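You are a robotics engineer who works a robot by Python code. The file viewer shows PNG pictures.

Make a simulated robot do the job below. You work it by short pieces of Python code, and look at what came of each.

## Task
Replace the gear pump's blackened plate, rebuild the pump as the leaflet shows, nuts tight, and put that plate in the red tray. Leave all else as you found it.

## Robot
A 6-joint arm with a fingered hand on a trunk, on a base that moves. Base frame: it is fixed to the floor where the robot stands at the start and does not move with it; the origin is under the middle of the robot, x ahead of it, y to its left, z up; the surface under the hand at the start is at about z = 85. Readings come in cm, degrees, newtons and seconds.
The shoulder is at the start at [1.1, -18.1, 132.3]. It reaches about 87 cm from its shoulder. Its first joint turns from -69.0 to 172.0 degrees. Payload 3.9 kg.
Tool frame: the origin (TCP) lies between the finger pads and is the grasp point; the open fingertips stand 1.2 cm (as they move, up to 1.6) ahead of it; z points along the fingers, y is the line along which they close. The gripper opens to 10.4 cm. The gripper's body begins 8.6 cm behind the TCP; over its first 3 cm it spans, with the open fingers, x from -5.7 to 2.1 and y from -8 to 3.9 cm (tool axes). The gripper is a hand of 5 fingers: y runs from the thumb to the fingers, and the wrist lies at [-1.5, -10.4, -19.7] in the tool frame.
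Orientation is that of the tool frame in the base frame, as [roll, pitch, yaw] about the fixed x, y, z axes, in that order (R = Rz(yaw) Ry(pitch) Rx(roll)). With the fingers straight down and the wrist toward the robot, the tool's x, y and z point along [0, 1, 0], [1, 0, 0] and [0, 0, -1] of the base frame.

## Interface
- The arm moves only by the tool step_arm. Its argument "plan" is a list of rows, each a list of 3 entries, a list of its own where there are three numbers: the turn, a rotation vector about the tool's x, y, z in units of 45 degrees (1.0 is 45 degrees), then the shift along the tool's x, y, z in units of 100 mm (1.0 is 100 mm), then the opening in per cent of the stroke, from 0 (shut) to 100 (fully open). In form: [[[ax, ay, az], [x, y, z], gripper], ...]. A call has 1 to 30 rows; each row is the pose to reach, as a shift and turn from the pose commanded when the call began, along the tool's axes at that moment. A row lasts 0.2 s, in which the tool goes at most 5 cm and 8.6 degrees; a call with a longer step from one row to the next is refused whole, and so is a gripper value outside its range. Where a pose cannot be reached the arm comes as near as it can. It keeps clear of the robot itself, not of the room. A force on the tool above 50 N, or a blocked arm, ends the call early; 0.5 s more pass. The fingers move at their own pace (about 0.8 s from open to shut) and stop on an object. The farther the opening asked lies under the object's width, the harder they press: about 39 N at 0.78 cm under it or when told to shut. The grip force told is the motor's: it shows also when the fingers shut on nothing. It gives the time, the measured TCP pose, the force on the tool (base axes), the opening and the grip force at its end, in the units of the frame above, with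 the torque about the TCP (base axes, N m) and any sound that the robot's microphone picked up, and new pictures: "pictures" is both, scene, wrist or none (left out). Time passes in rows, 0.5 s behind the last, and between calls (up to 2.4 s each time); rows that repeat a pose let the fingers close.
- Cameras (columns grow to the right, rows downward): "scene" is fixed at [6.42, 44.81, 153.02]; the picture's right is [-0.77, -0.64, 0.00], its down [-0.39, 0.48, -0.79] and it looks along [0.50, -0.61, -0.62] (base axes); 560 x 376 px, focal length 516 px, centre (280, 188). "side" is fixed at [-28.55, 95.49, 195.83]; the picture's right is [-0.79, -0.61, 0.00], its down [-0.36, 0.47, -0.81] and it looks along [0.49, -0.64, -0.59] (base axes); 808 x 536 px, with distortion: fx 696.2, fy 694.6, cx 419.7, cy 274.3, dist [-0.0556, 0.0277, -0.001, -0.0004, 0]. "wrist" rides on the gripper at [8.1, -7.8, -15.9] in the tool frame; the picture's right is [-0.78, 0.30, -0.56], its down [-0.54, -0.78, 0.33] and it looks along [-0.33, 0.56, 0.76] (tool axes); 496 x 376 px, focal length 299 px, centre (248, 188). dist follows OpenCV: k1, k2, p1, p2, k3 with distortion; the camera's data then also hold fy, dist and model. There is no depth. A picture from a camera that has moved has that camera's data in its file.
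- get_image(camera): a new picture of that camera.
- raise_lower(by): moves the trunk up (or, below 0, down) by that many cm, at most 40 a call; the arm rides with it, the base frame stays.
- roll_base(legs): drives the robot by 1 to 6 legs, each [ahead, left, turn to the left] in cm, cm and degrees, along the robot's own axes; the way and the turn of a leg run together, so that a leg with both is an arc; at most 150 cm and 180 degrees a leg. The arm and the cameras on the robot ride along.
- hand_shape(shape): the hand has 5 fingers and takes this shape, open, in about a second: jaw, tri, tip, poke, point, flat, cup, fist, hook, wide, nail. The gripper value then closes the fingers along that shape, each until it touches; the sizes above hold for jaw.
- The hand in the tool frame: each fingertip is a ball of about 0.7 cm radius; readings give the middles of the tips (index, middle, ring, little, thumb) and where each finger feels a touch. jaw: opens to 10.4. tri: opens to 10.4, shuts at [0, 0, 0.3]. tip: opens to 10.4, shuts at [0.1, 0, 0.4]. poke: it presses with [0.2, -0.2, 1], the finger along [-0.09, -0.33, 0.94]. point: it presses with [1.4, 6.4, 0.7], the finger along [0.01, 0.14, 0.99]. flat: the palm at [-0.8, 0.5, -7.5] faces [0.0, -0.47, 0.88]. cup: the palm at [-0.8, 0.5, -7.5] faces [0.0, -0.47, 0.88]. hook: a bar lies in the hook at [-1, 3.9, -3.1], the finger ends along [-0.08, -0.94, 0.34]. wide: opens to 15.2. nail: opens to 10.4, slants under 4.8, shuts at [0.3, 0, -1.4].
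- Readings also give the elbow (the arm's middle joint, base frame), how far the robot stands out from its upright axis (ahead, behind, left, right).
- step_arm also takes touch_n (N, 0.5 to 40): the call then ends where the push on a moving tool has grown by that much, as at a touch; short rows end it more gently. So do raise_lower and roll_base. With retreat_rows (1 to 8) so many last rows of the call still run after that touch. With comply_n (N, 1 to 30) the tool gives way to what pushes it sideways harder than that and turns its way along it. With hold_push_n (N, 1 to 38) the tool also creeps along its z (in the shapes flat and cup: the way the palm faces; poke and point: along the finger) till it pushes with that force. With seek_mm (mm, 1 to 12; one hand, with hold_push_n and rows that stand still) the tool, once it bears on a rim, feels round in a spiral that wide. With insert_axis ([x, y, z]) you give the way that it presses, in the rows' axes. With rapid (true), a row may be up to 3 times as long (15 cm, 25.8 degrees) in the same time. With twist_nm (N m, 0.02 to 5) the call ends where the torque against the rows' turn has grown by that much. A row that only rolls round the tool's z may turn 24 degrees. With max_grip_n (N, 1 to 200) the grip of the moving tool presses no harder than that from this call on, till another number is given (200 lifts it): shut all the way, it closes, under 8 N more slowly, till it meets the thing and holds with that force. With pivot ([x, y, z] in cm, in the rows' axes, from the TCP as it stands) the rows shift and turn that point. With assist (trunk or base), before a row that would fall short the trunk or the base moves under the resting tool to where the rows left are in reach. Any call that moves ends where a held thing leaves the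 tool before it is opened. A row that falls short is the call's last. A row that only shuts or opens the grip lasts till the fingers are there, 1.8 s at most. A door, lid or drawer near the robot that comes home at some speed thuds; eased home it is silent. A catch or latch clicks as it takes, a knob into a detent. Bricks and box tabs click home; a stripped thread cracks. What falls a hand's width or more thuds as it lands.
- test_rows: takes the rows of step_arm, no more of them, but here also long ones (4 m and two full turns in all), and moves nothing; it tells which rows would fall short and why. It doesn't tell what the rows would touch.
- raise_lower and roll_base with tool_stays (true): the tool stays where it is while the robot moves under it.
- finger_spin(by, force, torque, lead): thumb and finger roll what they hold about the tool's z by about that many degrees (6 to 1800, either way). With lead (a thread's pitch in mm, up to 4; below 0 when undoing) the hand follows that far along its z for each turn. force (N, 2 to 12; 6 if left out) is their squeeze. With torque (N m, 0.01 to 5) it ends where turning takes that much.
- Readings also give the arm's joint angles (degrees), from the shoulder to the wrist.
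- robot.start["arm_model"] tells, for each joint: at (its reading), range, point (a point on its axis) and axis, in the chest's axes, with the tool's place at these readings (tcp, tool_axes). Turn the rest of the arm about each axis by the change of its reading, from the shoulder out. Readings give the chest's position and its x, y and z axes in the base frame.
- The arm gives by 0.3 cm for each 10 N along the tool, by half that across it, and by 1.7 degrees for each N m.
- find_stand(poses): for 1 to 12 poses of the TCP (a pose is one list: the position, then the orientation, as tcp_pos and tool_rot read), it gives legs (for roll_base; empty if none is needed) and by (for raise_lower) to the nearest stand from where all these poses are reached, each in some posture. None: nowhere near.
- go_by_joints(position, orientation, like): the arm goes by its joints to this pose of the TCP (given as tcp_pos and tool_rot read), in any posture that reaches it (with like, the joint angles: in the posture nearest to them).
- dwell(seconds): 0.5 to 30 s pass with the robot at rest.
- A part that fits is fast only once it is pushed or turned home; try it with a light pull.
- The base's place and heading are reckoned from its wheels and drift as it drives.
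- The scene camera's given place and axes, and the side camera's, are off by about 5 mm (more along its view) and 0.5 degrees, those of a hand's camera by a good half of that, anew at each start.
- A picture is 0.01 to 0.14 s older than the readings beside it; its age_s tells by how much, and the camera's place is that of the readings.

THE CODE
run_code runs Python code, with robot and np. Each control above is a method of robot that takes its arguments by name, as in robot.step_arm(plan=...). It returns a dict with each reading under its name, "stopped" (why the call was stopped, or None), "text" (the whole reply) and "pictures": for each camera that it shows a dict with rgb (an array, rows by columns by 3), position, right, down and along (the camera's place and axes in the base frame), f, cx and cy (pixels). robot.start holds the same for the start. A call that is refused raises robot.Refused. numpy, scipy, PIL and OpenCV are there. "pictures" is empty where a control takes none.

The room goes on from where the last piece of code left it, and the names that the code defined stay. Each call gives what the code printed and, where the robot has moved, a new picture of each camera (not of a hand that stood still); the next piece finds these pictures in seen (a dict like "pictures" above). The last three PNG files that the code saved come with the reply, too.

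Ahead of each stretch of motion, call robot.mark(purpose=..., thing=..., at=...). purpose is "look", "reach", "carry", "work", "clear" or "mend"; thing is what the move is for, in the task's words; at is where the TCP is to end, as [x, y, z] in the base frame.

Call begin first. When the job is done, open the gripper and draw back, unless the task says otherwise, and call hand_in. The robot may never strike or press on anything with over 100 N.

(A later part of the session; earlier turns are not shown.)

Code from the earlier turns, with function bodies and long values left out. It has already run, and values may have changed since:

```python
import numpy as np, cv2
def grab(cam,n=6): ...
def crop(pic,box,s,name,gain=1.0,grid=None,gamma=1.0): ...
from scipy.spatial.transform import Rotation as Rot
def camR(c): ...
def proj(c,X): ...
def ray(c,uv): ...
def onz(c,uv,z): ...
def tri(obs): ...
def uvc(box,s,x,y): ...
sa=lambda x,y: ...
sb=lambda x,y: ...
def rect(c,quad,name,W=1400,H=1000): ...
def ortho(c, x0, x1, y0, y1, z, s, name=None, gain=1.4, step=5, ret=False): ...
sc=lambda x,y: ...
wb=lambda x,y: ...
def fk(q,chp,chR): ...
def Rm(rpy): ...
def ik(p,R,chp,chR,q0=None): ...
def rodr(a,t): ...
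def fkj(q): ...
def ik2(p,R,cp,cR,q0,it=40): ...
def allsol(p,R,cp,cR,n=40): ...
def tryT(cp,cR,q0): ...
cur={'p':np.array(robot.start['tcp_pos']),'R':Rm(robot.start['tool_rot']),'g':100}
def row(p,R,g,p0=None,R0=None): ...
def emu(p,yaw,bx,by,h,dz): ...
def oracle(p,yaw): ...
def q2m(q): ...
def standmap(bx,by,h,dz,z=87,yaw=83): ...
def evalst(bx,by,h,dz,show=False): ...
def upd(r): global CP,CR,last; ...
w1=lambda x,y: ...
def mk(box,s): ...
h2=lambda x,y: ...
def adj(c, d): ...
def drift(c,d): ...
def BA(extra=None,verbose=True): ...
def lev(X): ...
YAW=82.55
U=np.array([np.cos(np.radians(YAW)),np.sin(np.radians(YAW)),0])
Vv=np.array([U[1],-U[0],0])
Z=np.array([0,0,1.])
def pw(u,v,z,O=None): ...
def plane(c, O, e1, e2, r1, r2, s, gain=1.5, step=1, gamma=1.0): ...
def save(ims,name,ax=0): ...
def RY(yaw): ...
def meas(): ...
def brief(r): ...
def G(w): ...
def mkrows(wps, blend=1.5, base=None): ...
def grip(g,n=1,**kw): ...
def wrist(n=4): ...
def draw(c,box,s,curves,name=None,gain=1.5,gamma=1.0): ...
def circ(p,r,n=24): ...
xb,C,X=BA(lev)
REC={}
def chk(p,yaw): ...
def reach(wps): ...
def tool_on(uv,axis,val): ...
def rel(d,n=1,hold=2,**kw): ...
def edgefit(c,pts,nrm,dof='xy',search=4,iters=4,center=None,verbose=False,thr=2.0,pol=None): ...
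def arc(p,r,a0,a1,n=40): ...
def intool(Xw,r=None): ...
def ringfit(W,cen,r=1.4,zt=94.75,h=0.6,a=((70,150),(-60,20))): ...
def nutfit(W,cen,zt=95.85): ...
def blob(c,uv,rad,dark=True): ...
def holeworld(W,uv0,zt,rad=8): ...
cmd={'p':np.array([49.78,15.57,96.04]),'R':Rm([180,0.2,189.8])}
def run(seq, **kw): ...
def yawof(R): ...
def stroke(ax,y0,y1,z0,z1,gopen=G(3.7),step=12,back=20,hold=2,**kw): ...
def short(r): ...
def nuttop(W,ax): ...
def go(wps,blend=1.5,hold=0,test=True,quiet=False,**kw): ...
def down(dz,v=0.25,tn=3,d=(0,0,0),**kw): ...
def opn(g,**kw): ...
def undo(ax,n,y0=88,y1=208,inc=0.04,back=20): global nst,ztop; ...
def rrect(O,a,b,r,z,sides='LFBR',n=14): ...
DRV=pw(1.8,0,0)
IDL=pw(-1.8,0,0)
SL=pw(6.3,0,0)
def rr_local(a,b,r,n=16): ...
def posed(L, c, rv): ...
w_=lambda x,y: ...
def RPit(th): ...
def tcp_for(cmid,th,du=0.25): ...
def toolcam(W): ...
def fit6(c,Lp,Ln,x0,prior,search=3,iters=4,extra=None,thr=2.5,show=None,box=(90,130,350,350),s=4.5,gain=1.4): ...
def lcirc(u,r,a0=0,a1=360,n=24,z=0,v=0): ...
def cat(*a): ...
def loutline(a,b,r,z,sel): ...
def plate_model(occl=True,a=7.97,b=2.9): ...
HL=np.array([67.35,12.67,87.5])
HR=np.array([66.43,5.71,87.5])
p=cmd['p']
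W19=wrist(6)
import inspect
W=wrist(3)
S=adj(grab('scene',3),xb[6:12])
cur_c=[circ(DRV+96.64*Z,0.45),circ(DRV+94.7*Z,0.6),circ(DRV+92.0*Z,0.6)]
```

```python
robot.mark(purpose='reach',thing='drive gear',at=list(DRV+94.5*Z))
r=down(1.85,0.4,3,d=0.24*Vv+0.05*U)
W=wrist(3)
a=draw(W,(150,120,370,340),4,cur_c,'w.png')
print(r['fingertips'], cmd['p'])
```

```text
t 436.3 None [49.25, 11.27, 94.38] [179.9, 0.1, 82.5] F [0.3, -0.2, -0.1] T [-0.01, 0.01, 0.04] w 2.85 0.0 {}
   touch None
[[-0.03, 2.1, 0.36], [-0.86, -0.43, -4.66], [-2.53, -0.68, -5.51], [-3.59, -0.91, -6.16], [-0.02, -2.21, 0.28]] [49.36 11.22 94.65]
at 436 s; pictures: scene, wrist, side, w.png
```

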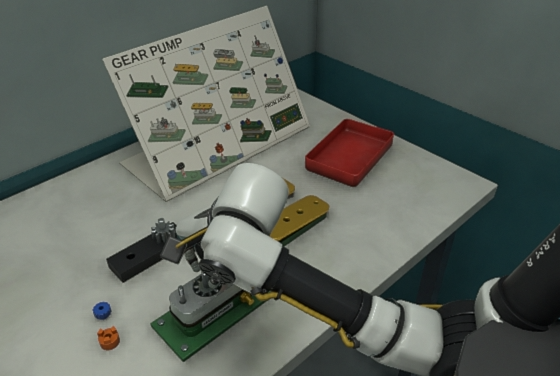

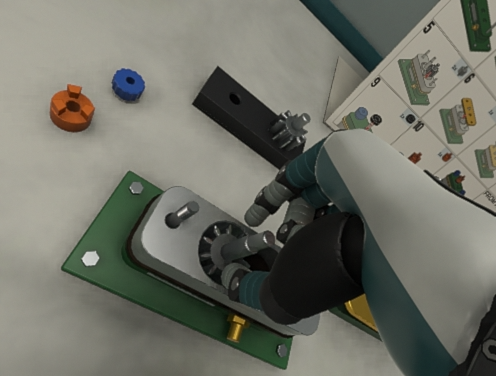

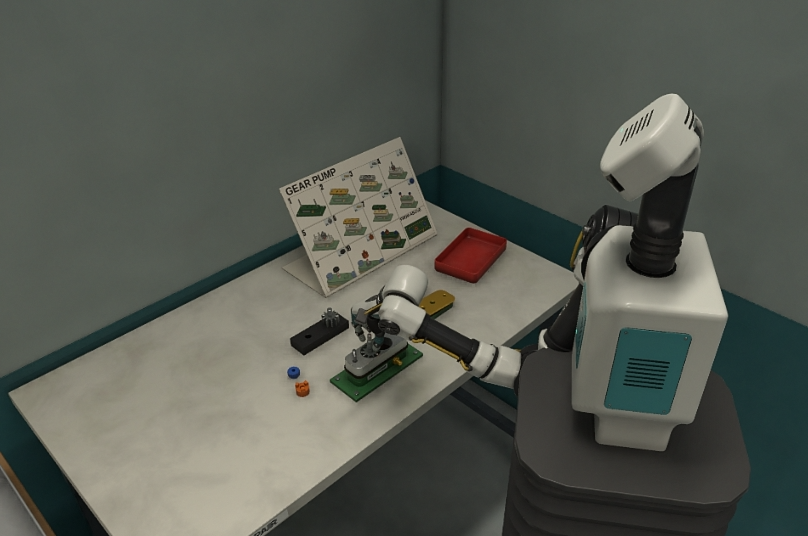

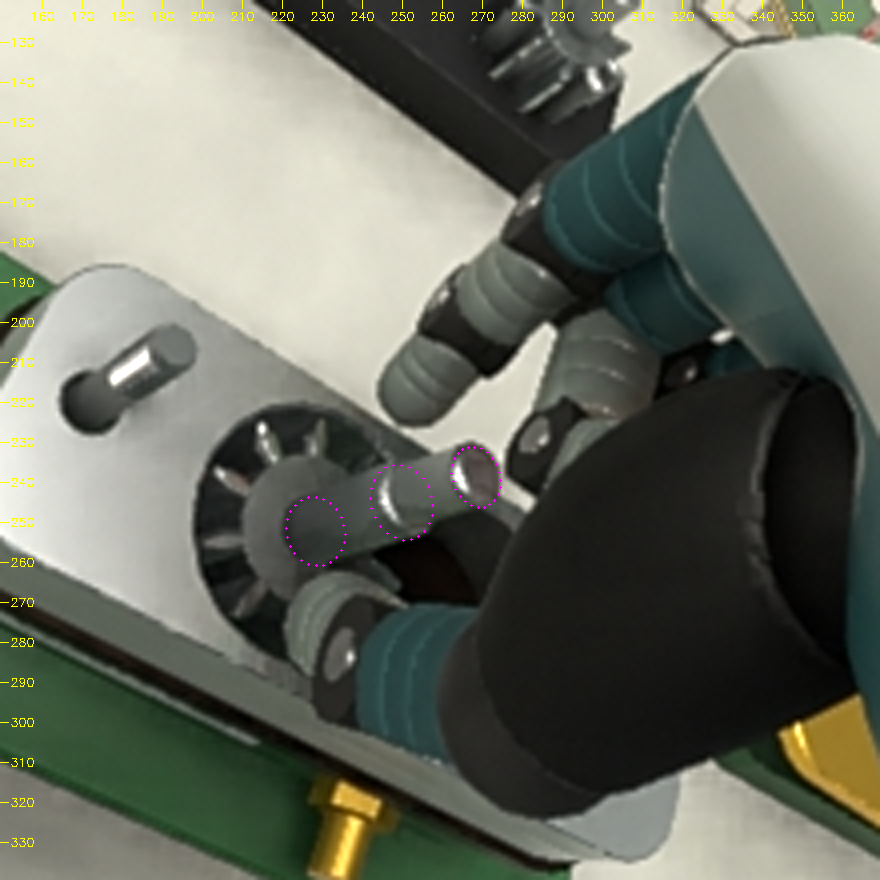

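```python
r=run([(cmd['p'],cmd['R'],0)]*3,max_grip_n=10); short(r); print(r['fingertips'])
REC['drv_pump']={'p':cmd['p'].copy(),'meas':np.array(r['tcp_pos']),'W':wrist(3)}
robot.mark(purpose='carry',thing='drive gear',at=[67.48,12.66,92.5])
p0=cmd['p'].copy()
r=run([(p0+dz*Z,cmd['R'],0) for dz in [0.3,0.7,1.2,1.8,2.5,3.3,4.1,4.9,5.5,5.9]],touch_n=10); short(r); print(r['fingertips'])
W=wrist(3)
a=crop(W,(150,120,370,340),4,'w.png',1.4,10)
S=adj(grab('scene',3),xb[6:12])
b=crop(S,(140,180,300,330),6,'s.png',1.3)
```

```text
t 438.4 None [49.29, 11.26, 94.37] [179.9, 0.1, 82.5] F [0.46, -0.11, 0.07] T [0.02, -0.01, 0.01] w 0.69 10.4 {}
[[0.19, 0.8, 0.43], [-0.85, -0.33, -5.6], [-2.49, -0.7, -6.44], [-3.57, -0.77, -6.95], [-0.05, -1.26, 0.18]]
t 439.6 stopped in row 3: the force on the tool changed by as much as was asked; the commanded pose now lies on the row's line, as far along as the tool got [49.29, 11.55, 94.87] [179.7, -0.2, 82.6] F [2.7, 4.1, 1.2] T [0.03, -0.04, 0.02] w 0.39 10.1 {}
[[0.21, 0.08, 0.17], [-0.91, -0.23, -5.91], [-2.48, -0.37, -6.6], [-3.7, -0.46, -7.0], [0.02, -0.64, 0.07]]
at 440 s; pictures: scene, wrist, side, w.png, s.png
```

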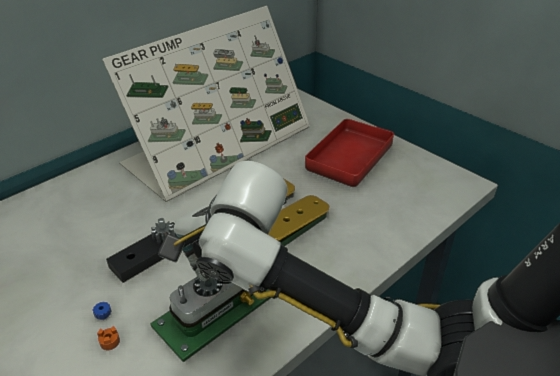

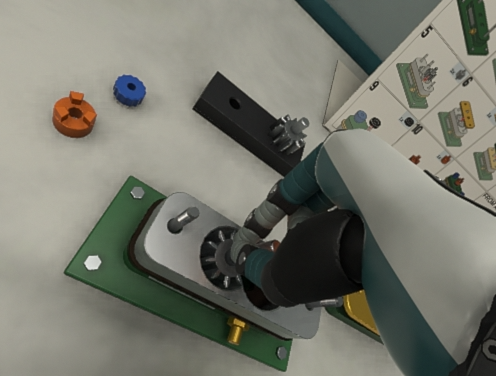

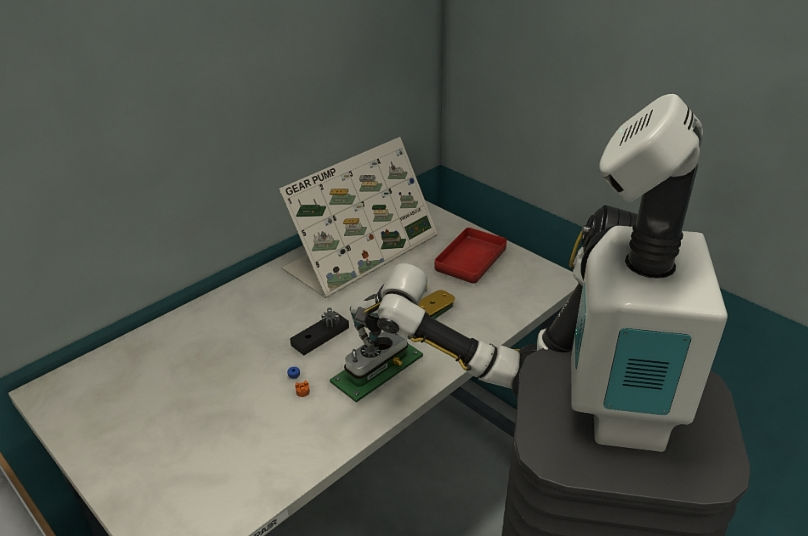

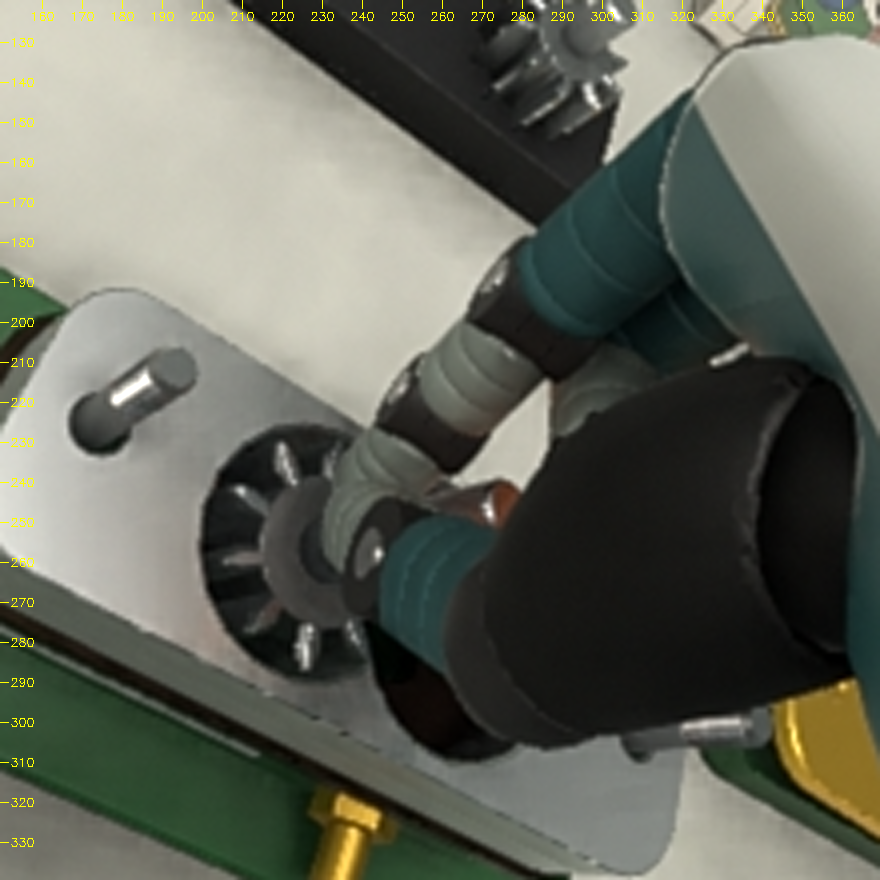

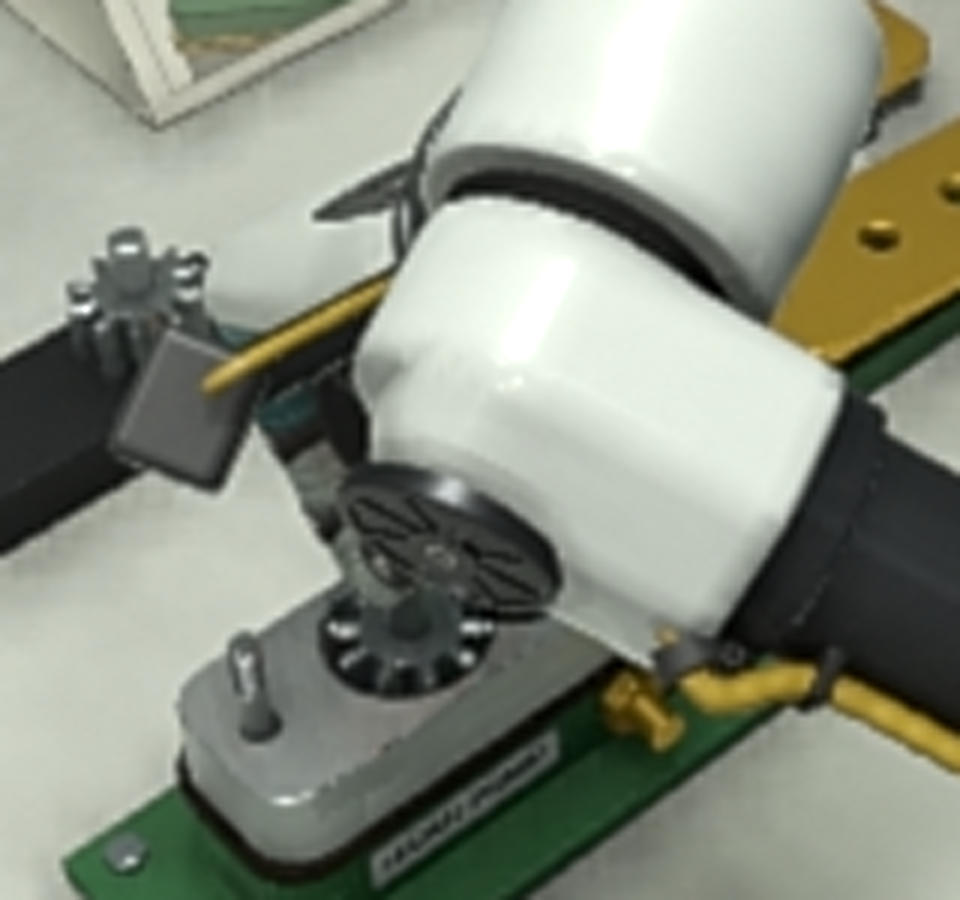

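```python
print(REC['coup_pump'])
print(REC['idl_pump'],REC['idl_park']['p'],REC['idl_park']['meas'])
a=crop(REC['drv_pump']['W'],(180,180,320,320),6,'a.png',1.4,10)
b=crop(REC['idl_park']['W'],(180,180,320,320),6,'b.png',1.4,10)
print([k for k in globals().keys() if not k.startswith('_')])
```

```text
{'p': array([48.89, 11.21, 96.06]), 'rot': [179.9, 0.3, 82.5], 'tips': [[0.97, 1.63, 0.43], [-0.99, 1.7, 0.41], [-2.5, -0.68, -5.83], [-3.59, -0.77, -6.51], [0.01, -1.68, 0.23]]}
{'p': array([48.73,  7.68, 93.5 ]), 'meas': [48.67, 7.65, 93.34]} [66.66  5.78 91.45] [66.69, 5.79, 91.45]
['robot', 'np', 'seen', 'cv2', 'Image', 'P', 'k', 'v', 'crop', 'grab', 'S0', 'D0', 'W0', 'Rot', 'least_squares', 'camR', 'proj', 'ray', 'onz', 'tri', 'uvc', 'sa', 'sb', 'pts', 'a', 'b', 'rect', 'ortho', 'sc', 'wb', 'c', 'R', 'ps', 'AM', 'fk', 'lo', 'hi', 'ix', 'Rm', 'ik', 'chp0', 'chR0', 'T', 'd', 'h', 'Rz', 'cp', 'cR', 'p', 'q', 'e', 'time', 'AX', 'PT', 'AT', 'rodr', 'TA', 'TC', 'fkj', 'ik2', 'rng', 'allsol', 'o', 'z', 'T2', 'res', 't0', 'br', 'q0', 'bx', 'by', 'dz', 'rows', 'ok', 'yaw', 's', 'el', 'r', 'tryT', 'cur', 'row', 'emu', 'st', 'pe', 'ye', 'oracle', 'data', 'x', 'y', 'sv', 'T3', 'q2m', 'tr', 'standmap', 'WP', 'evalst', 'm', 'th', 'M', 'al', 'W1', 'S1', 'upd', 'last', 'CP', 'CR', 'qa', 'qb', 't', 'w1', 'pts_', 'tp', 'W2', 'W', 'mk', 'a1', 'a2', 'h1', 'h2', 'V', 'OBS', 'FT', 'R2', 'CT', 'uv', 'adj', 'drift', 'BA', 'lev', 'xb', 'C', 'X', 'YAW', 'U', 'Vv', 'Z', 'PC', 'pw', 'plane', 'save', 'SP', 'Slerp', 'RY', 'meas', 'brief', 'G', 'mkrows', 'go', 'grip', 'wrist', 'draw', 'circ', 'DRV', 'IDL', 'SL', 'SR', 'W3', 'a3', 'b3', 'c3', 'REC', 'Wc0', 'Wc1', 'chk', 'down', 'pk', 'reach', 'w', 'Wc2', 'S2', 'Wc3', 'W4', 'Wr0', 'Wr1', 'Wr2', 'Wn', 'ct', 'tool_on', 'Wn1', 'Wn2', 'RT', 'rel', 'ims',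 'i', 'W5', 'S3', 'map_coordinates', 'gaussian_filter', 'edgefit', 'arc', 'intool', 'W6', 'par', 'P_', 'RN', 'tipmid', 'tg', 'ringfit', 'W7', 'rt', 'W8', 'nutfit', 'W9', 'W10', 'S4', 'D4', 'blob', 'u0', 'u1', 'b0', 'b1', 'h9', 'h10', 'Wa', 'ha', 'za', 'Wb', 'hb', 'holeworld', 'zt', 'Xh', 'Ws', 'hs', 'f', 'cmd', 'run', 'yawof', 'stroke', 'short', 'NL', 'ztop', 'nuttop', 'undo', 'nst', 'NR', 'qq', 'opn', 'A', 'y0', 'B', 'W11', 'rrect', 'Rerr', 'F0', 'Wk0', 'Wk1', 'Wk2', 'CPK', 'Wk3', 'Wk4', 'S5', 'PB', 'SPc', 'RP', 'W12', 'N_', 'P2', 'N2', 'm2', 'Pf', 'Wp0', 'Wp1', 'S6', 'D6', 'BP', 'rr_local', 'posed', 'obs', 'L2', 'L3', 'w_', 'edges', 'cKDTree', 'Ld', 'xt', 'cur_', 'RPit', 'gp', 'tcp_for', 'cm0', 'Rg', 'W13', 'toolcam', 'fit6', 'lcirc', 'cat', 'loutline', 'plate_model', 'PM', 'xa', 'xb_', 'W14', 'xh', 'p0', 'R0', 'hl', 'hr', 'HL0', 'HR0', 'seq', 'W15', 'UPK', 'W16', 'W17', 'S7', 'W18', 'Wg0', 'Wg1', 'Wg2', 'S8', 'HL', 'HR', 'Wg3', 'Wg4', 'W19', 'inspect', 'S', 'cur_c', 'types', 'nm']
at 440 s; pictures: a.png, b.png
```

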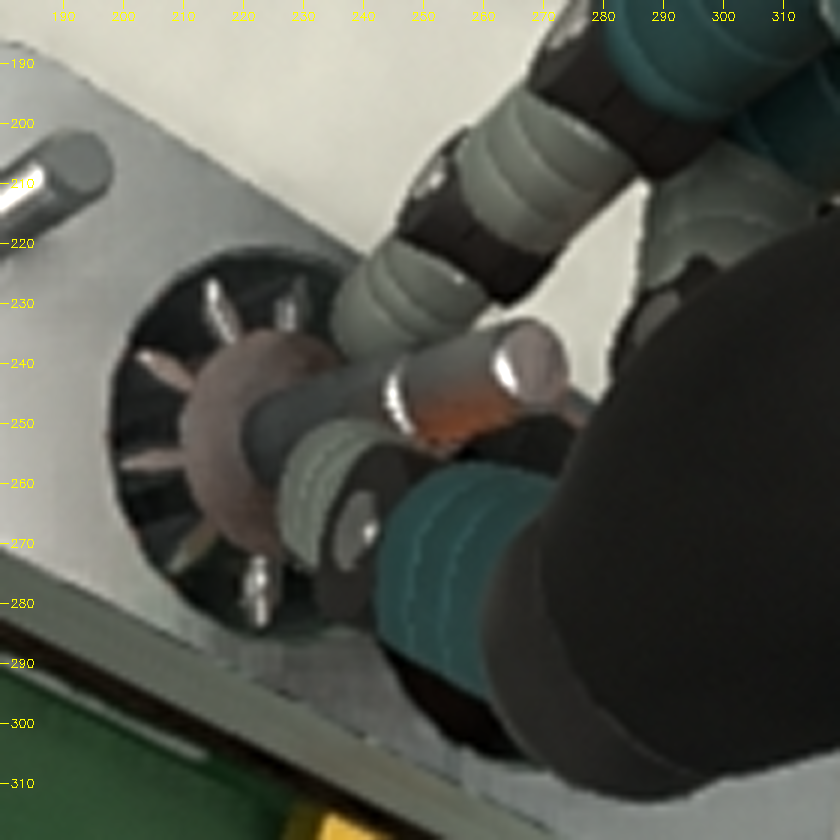

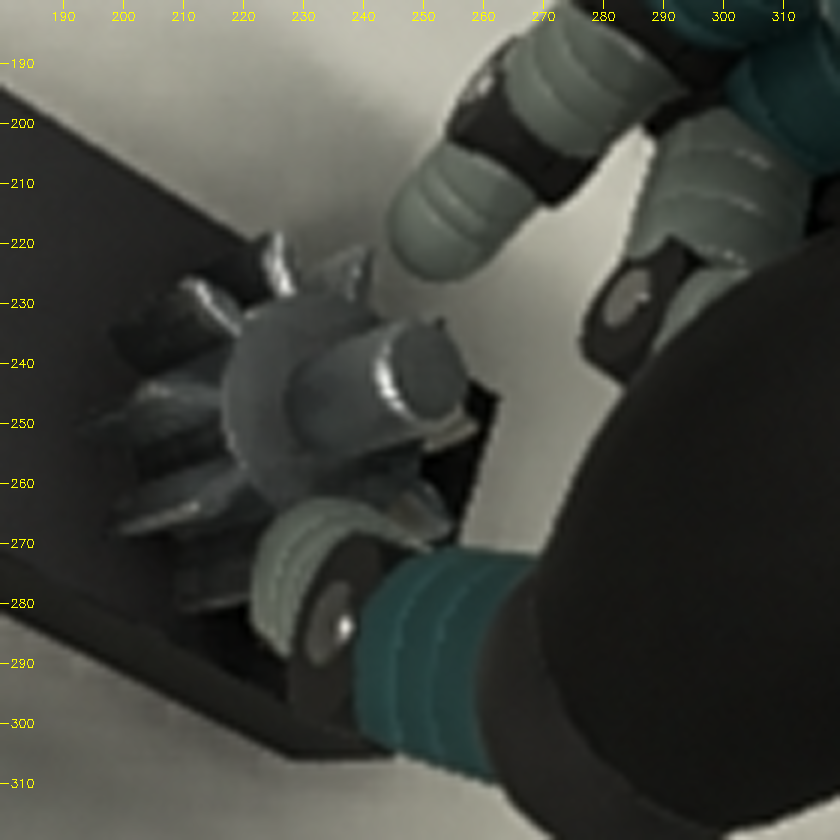

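```python
robot.mark(purpose='mend',thing='drive gear',at=list(DRV+94.4*Z))
print(cmd['p'])
pg=REC['drv_pump']['p']-0.13*U-0.08*Vv
g=G(2.85)
r=run([(cmd['p'],RY(YAW),g),(0.5*(cmd['p']+pg),RY(YAW),g),(pg,RY(YAW),g)]); short(r); print(r['fingertips'])
W=wrist(3)
a=draw(W,(180,180,320,320),6,cur_c,'w.png')
```

```text
[49.29 11.55 94.87]
t 442.6 None [49.24, 10.82, 94.45] [-179.9, 0.1, 82.7] F [0.4, 0.8, -0.1] T [0.0, -0.02, -0.02] w 2.99 0.1 {}
[[-0.03, 2.06, 0.45], [-0.86, -0.44, -4.86], [-2.59, -0.73, -5.57], [-3.56, -0.77, -6.15], [0.0, -2.22, 0.31]]
at 443 s; pictures: scene, wrist, side, w.png
```

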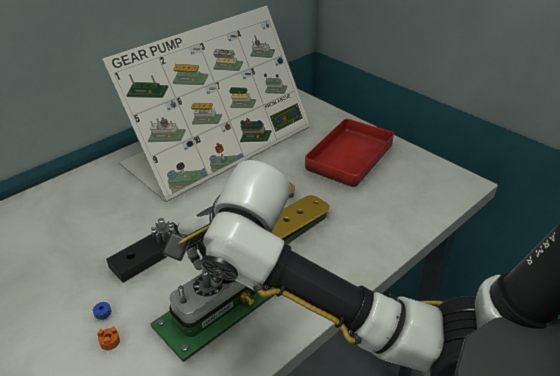

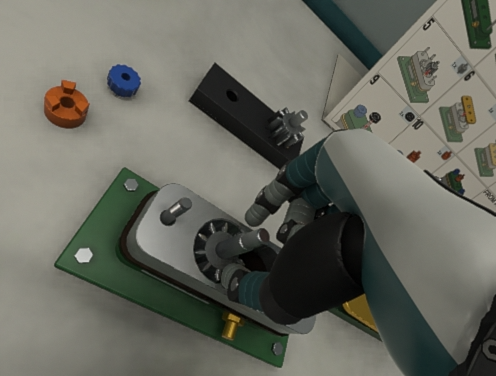

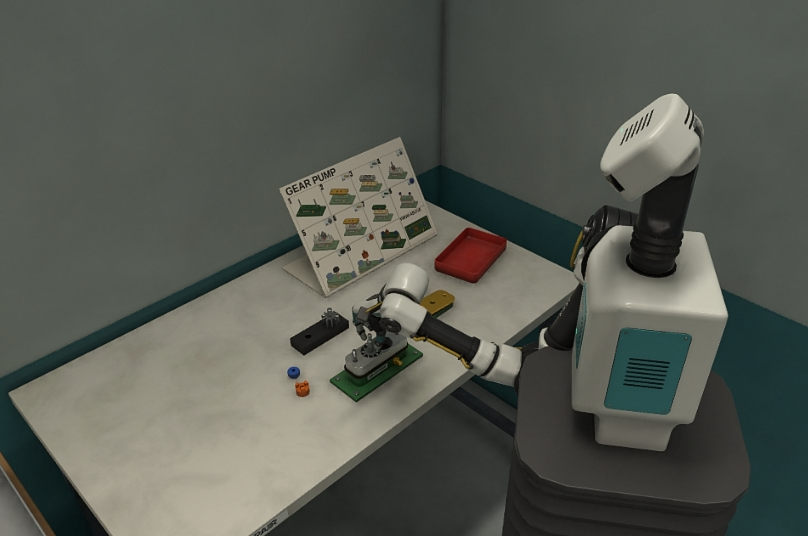

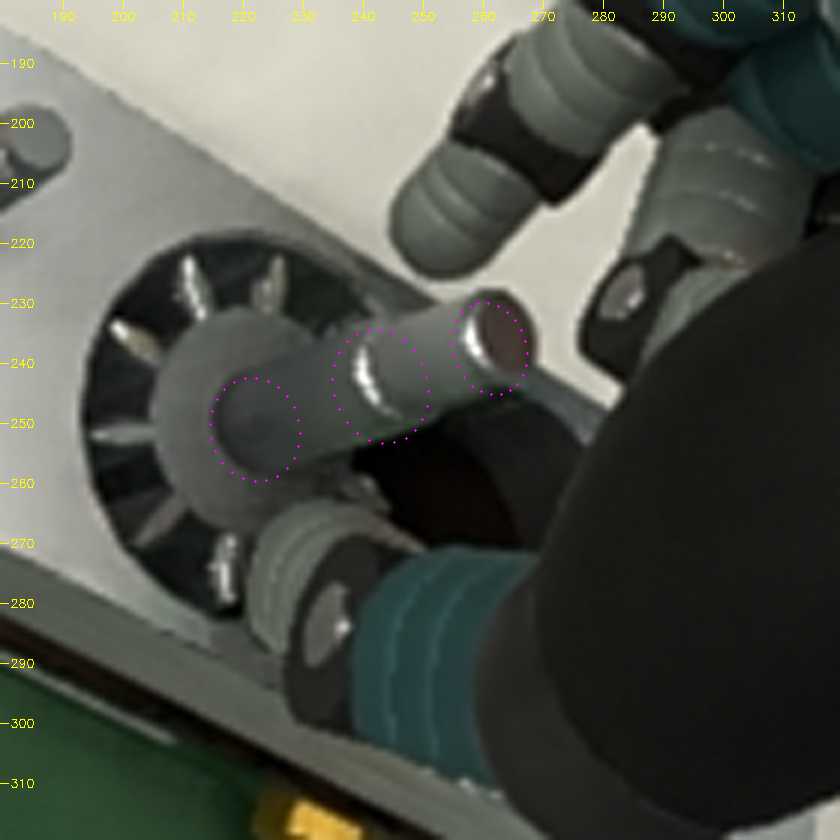

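```python
_run_old=run
def run(seq,**kw):
    p0=cmd['p'].copy(); R0=cmd['R'].copy()
    r=_run_old(seq,**kw)
    if r['stopped'] and "row's line" in r['stopped']:
        m=np.array(r['tcp_pos']); best=None
        import re
        mm=re.search(r'row (\d+)',r['stopped']); k=int(mm.group(1))-1 if mm else len(seq)-1
        P_=[p0]+[np.array(s[0],float) for s in seq]; Rs=[R0]+[s[1] for s in seq]
        for i in range(max(0,k-3),min(k+1,len(seq))):
            a,b=P_[i],P_[i+1]; L=np.dot(b-a,b-a)
            t=0.0 if L<1e-9 else float(np.clip(np.dot(m-a,b-a)/L,0,1))
            q=a+t*(b-a); d=np.linalg.norm(m-q)
            if best is None or d<best[0]-1e-9: best=(d,q,i,t)
        d,q,i,t=best
        if np.allclose(Rs[i],Rs[i+1],atol=2e-3):
            cmd['p']=q; cmd['R']=Rs[i+1].copy()
    return r
def shaft_tool(W,uv,ztop):
    X=onz(W,uv,ztop) ; Rt=Rot.from_euler('xyz',W['rot'],degrees=True).as_matrix()
    return Rt.T@(X-np.array(W['tcp']))
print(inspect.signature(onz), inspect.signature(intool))
try:
    print(shaft_tool(W,(262.5,236.5),96.64), shaft_tool(REC['drv_pump']['W'],(268,240),96.64), shaft_tool(REC['idl_park']['W'],(250,241),91.95))
except Exception as e: print(e)
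```

```text
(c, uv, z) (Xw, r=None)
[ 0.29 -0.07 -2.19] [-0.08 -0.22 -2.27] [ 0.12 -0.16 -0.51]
at 443 s; pictures: none, as the robot has not moved
```

```python
cmd['p']=cmd['p']+np.array([0.07,-0.33,0.0])*0  # only relative moves matter here
pg=cmd['p']+0.2*U
r=run([(pg,cmd['R'],cur['g']),(pg,cmd['R'],0),(pg,cmd['R'],0),(pg,cmd['R'],0)],max_grip_n=6); short(r); print(r['fingertips'])
W=wrist(3)
a=draw(W,(180,180,320,320),6,cur_c,'w.png')
```

```text
t 444.8 None [49.37, 10.96, 94.46] [-179.9, 0.1, 82.7] F [0.48, 0.21, 0.27] T [-0.01, -0.01, 0.03] w 0.84 6.2 {}
[[0.2, 0.88, 0.39], [-0.8, -0.34, -5.69], [-2.51, -0.56, -6.46], [-3.6, -0.67, -6.9], [-0.01, -1.42, 0.35]]
at 445 s; pictures: scene, wrist, side, w.png
```

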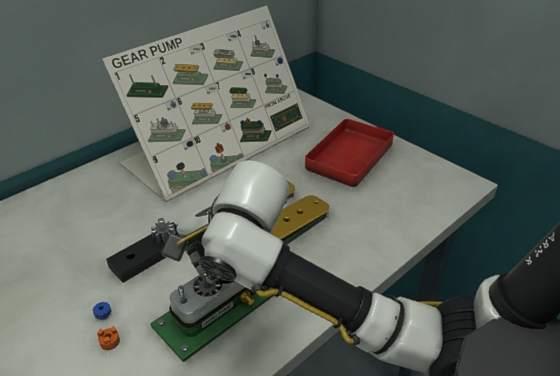

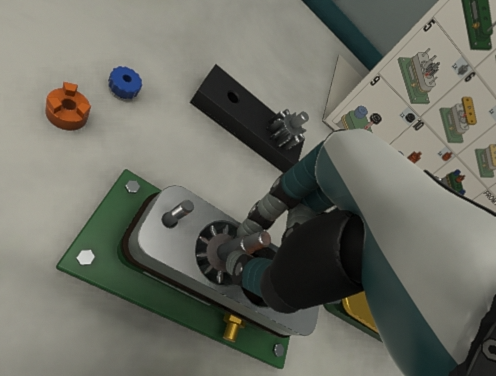

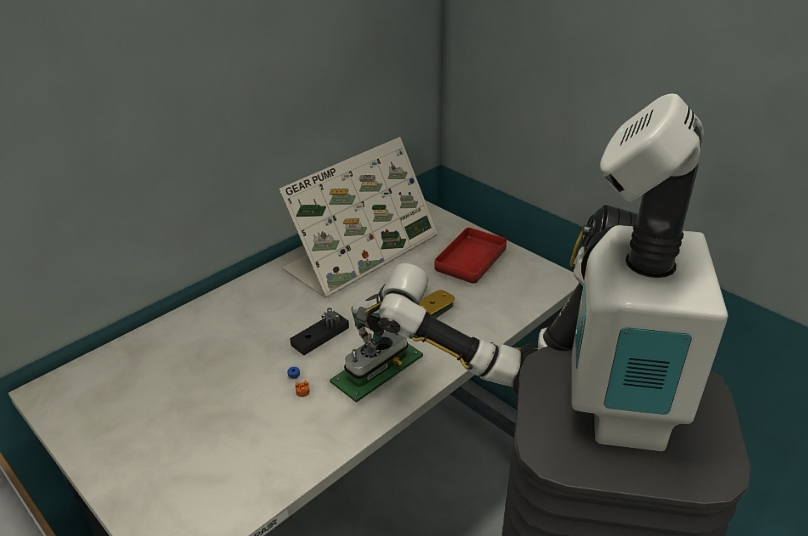

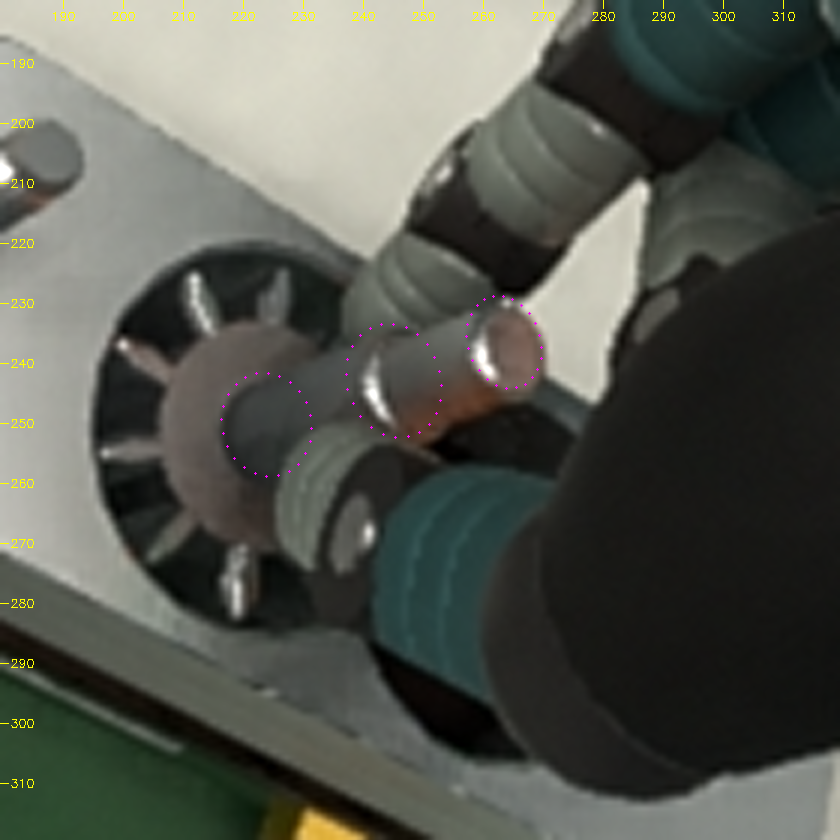

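```python
REC['drv_pump']={'p':cmd['p'].copy(),'meas':np.array(r['tcp_pos']),'W':W}
robot.mark(purpose='carry',thing='drive gear',at=[67.48,12.66,92.5])
p0=cmd['p'].copy()
r=run([(p0+dz*Z,cmd['R'],0) for dz in [0.3,0.7,1.2,1.8,2.5,3.3,4.1,4.9,5.5,5.9]],touch_n=10); short(r); print(r['fingertips'])
W=wrist(3)
a=crop(W,(180,180,320,320),6,'w.png',1.4,10)
S=adj(grab('scene',3),xb[6:12])
b=crop(S,(140,180,300,330),6,'s.png',1.3)
```

```text
t 447.7 None [49.42, 11.03, 100.41] [-179.9, 0.0, 82.7] F [-0.2, 0.3, -2.2] T [-0.02, -0.02, 0.0] w 0.81 6.0 {}
[[0.2, 0.88, 0.39], [-0.78, -0.2, -5.92], [-2.51, -0.51, -6.43], [-3.55, -0.55, -7.0], [-0.01, -1.42, 0.35]]
at 448 s; pictures: scene, wrist, side, w.png, s.png
```

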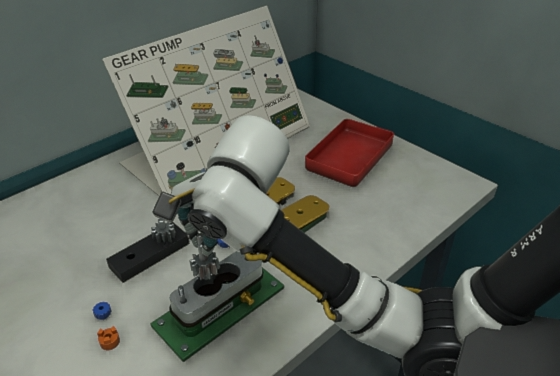

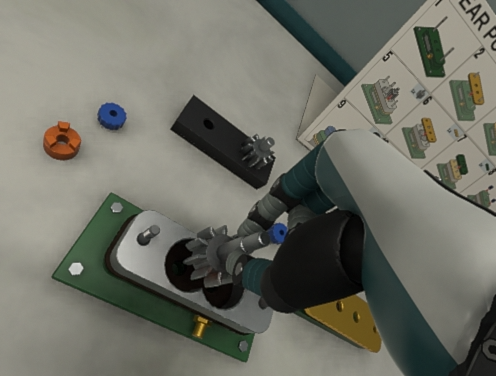

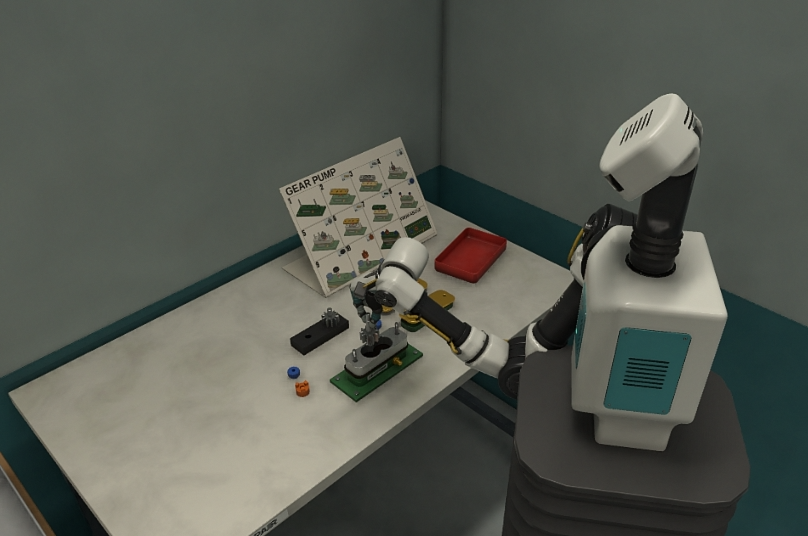

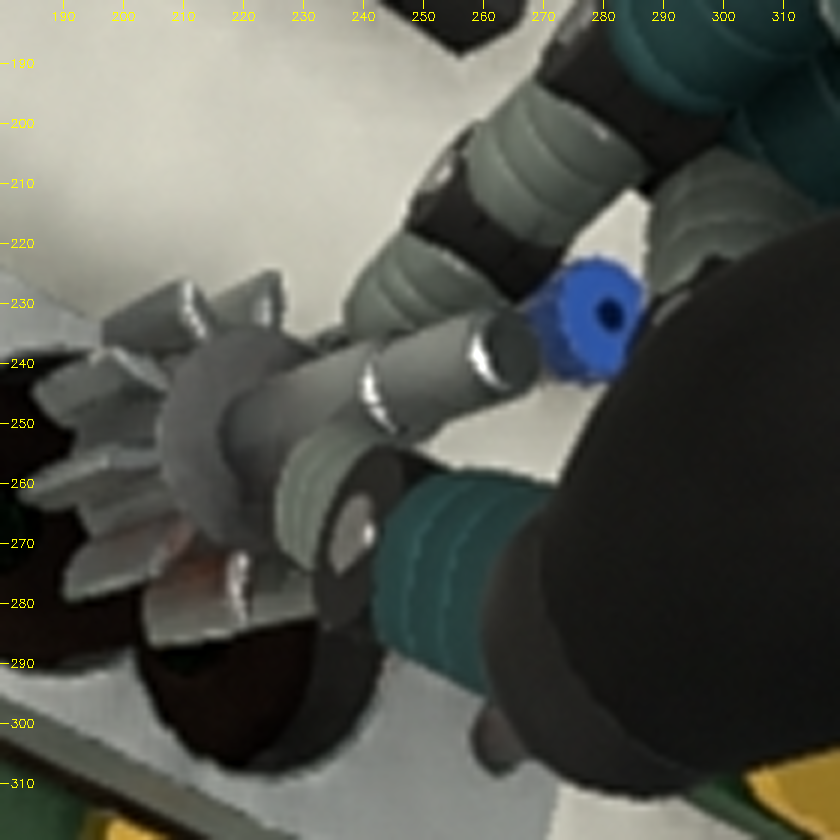

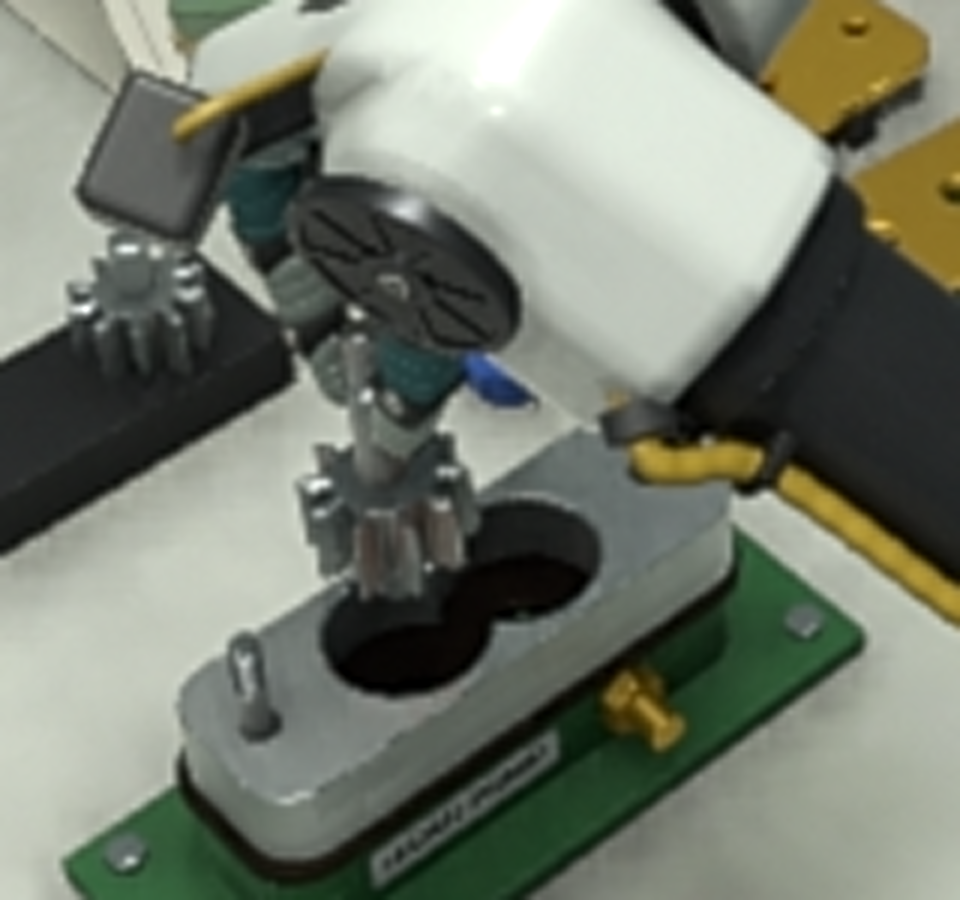

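```python
Wd1=W
a=draw(W,(180,95,240,155),10,[circ(np.array([67.48,12.66,87.5]),0.7)],'a.png',3.0)
b=draw(REC['drv_pump']['W'],(203,68,263,128),10,[circ(np.array([67.48,12.66,87.5]),0.7)],'b.png',3.0)
print(HL,HR)
```

```text
[67.35 12.67 87.5 ] [66.43  5.71 87.5 ]
at 448 s; pictures: a.png, b.png
```

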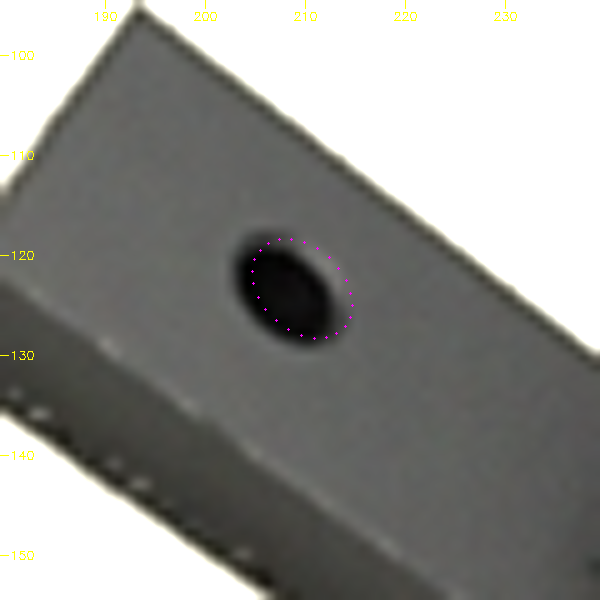

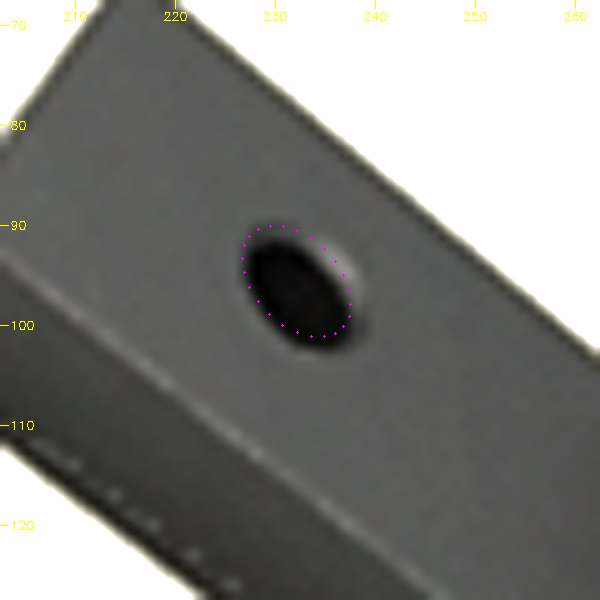

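```python
cmd['p']=np.array([49.45,11.0,100.5]); cmd['R']=RY(YAW)@np.eye(3) if False else cmd['R']
HLr=np.array([67.46,12.66,0])
T=HLr-0.2*U+0.25*Vv
r=go([(np.array([57,11.6,100.5]),None,None,2.2),(T+97.8*Z,None,None,2.2),(T+95.6*Z,None,None,0.8)],blend=2.0)
W=wrist(3); Wd2=W
cv=[circ(HLr+87.5*Z,0.7),circ(HLr+87.5*Z,0.9)]
a=draw(W,(150,180,310,320),6,cv,'w.png',2.0)
S=adj(grab('scene',3),xb[6:12])
b=draw(S,(95,205,185,290),9,cv,'s.png',2.0)
print(r['fingertips'])
```

```text
t 451.5 None [67.54, 12.33, 95.37] [-179.9, 0.1, 82.7] F [-0.5, 0.1, -1.7] T [0.03, -0.01, 0.02] w 0.8 6.1 {}
   meas-cmd [-0.14 -0.1  -0.23] touch [[0.02, 0.42, 0.37], None, None, None, [-0.02, -0.78, 0.32]]
[[0.2, 0.88, 0.39], [-0.78, -0.2, -5.92], [-2.51, -0.51, -6.43], [-3.55, -0.55, -7.0], [-0.01, -1.42, 0.35]]
at 451 s; pictures: scene, wrist, side, w.png, s.png
```

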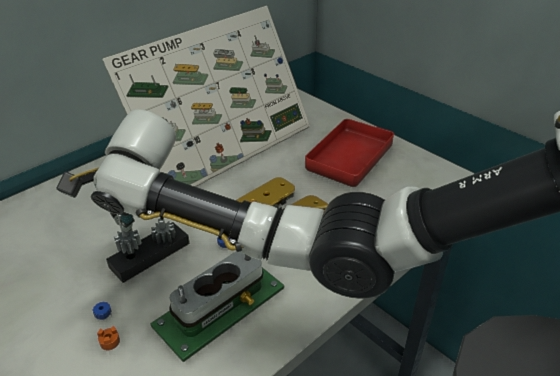

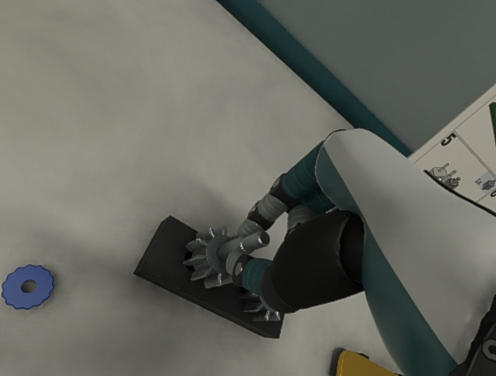

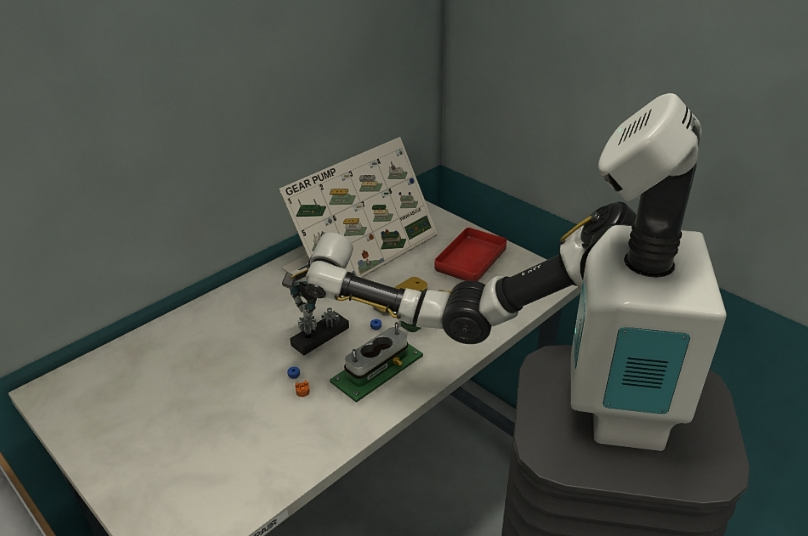

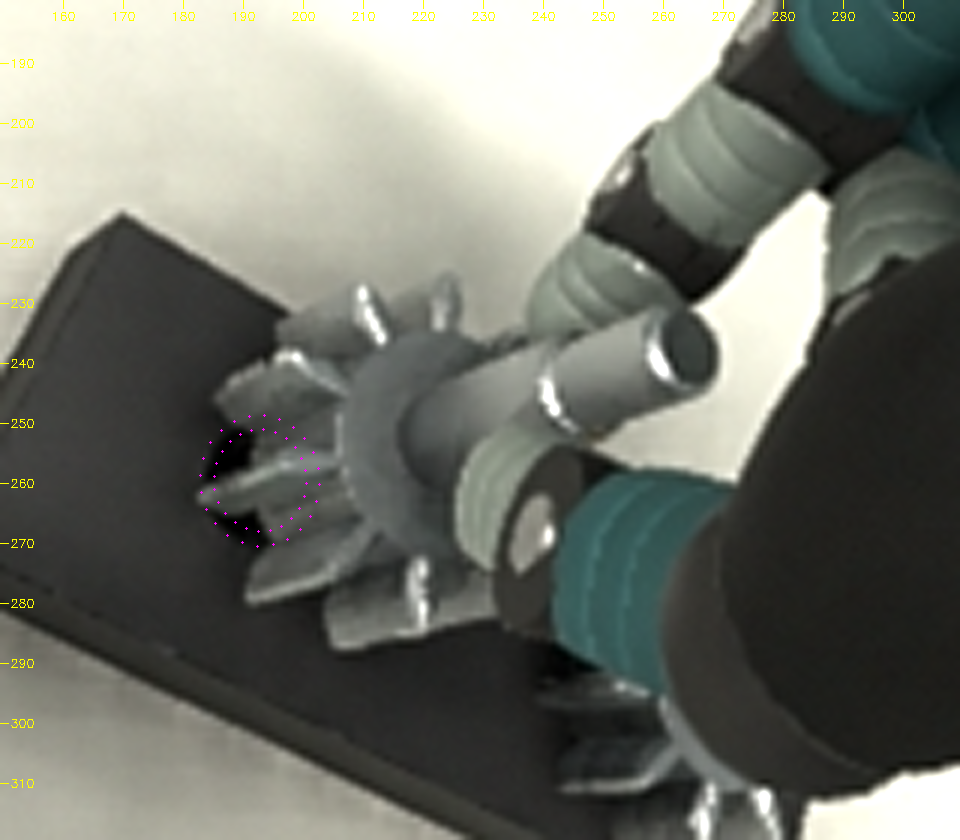

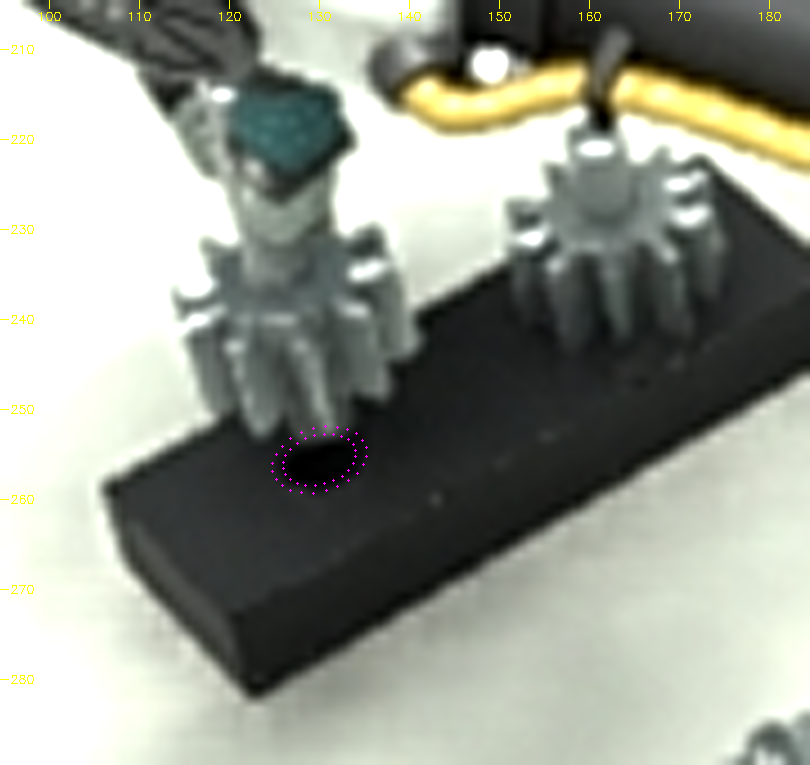

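```python
r=down(3.3,0.3,3.5,d=np.array([0.07,0.1,0]))
W=wrist(3)
a=draw(W,(150,180,310,320),6,cv,'w.png',2.0)
S=adj(grab('scene',3),xb[6:12])
b=draw(S,(95,205,185,290),9,cv,'s.png',2.0)
print(r['fingertips'],cmd['p'])
```

```text
t 454.4 stopped in row 11: the force on the tool changed by as much as was asked; the commanded pose now lies on the row's line, as far along as the tool got [67.65, 12.44, 92.54] [-179.8, 0.1, 82.7] F [0.0, -0.8, -1.0] T [0.04, 0.0, 0.0] w 0.98 5.3 {}
   touch [[0.2, 0.36, 0.42], None, None, None, [-0.07, -0.79, 0.16]]
[[0.26, 0.88, 0.39], [-0.78, -0.2, -5.92], [-2.51, -0.4, -6.55], [-3.72, -0.65, -7.05], [0.09, -1.42, 0.22]] [67.75 12.53 92.54]
at 454 s; pictures: scene, wrist, side, w.png, s.png
```

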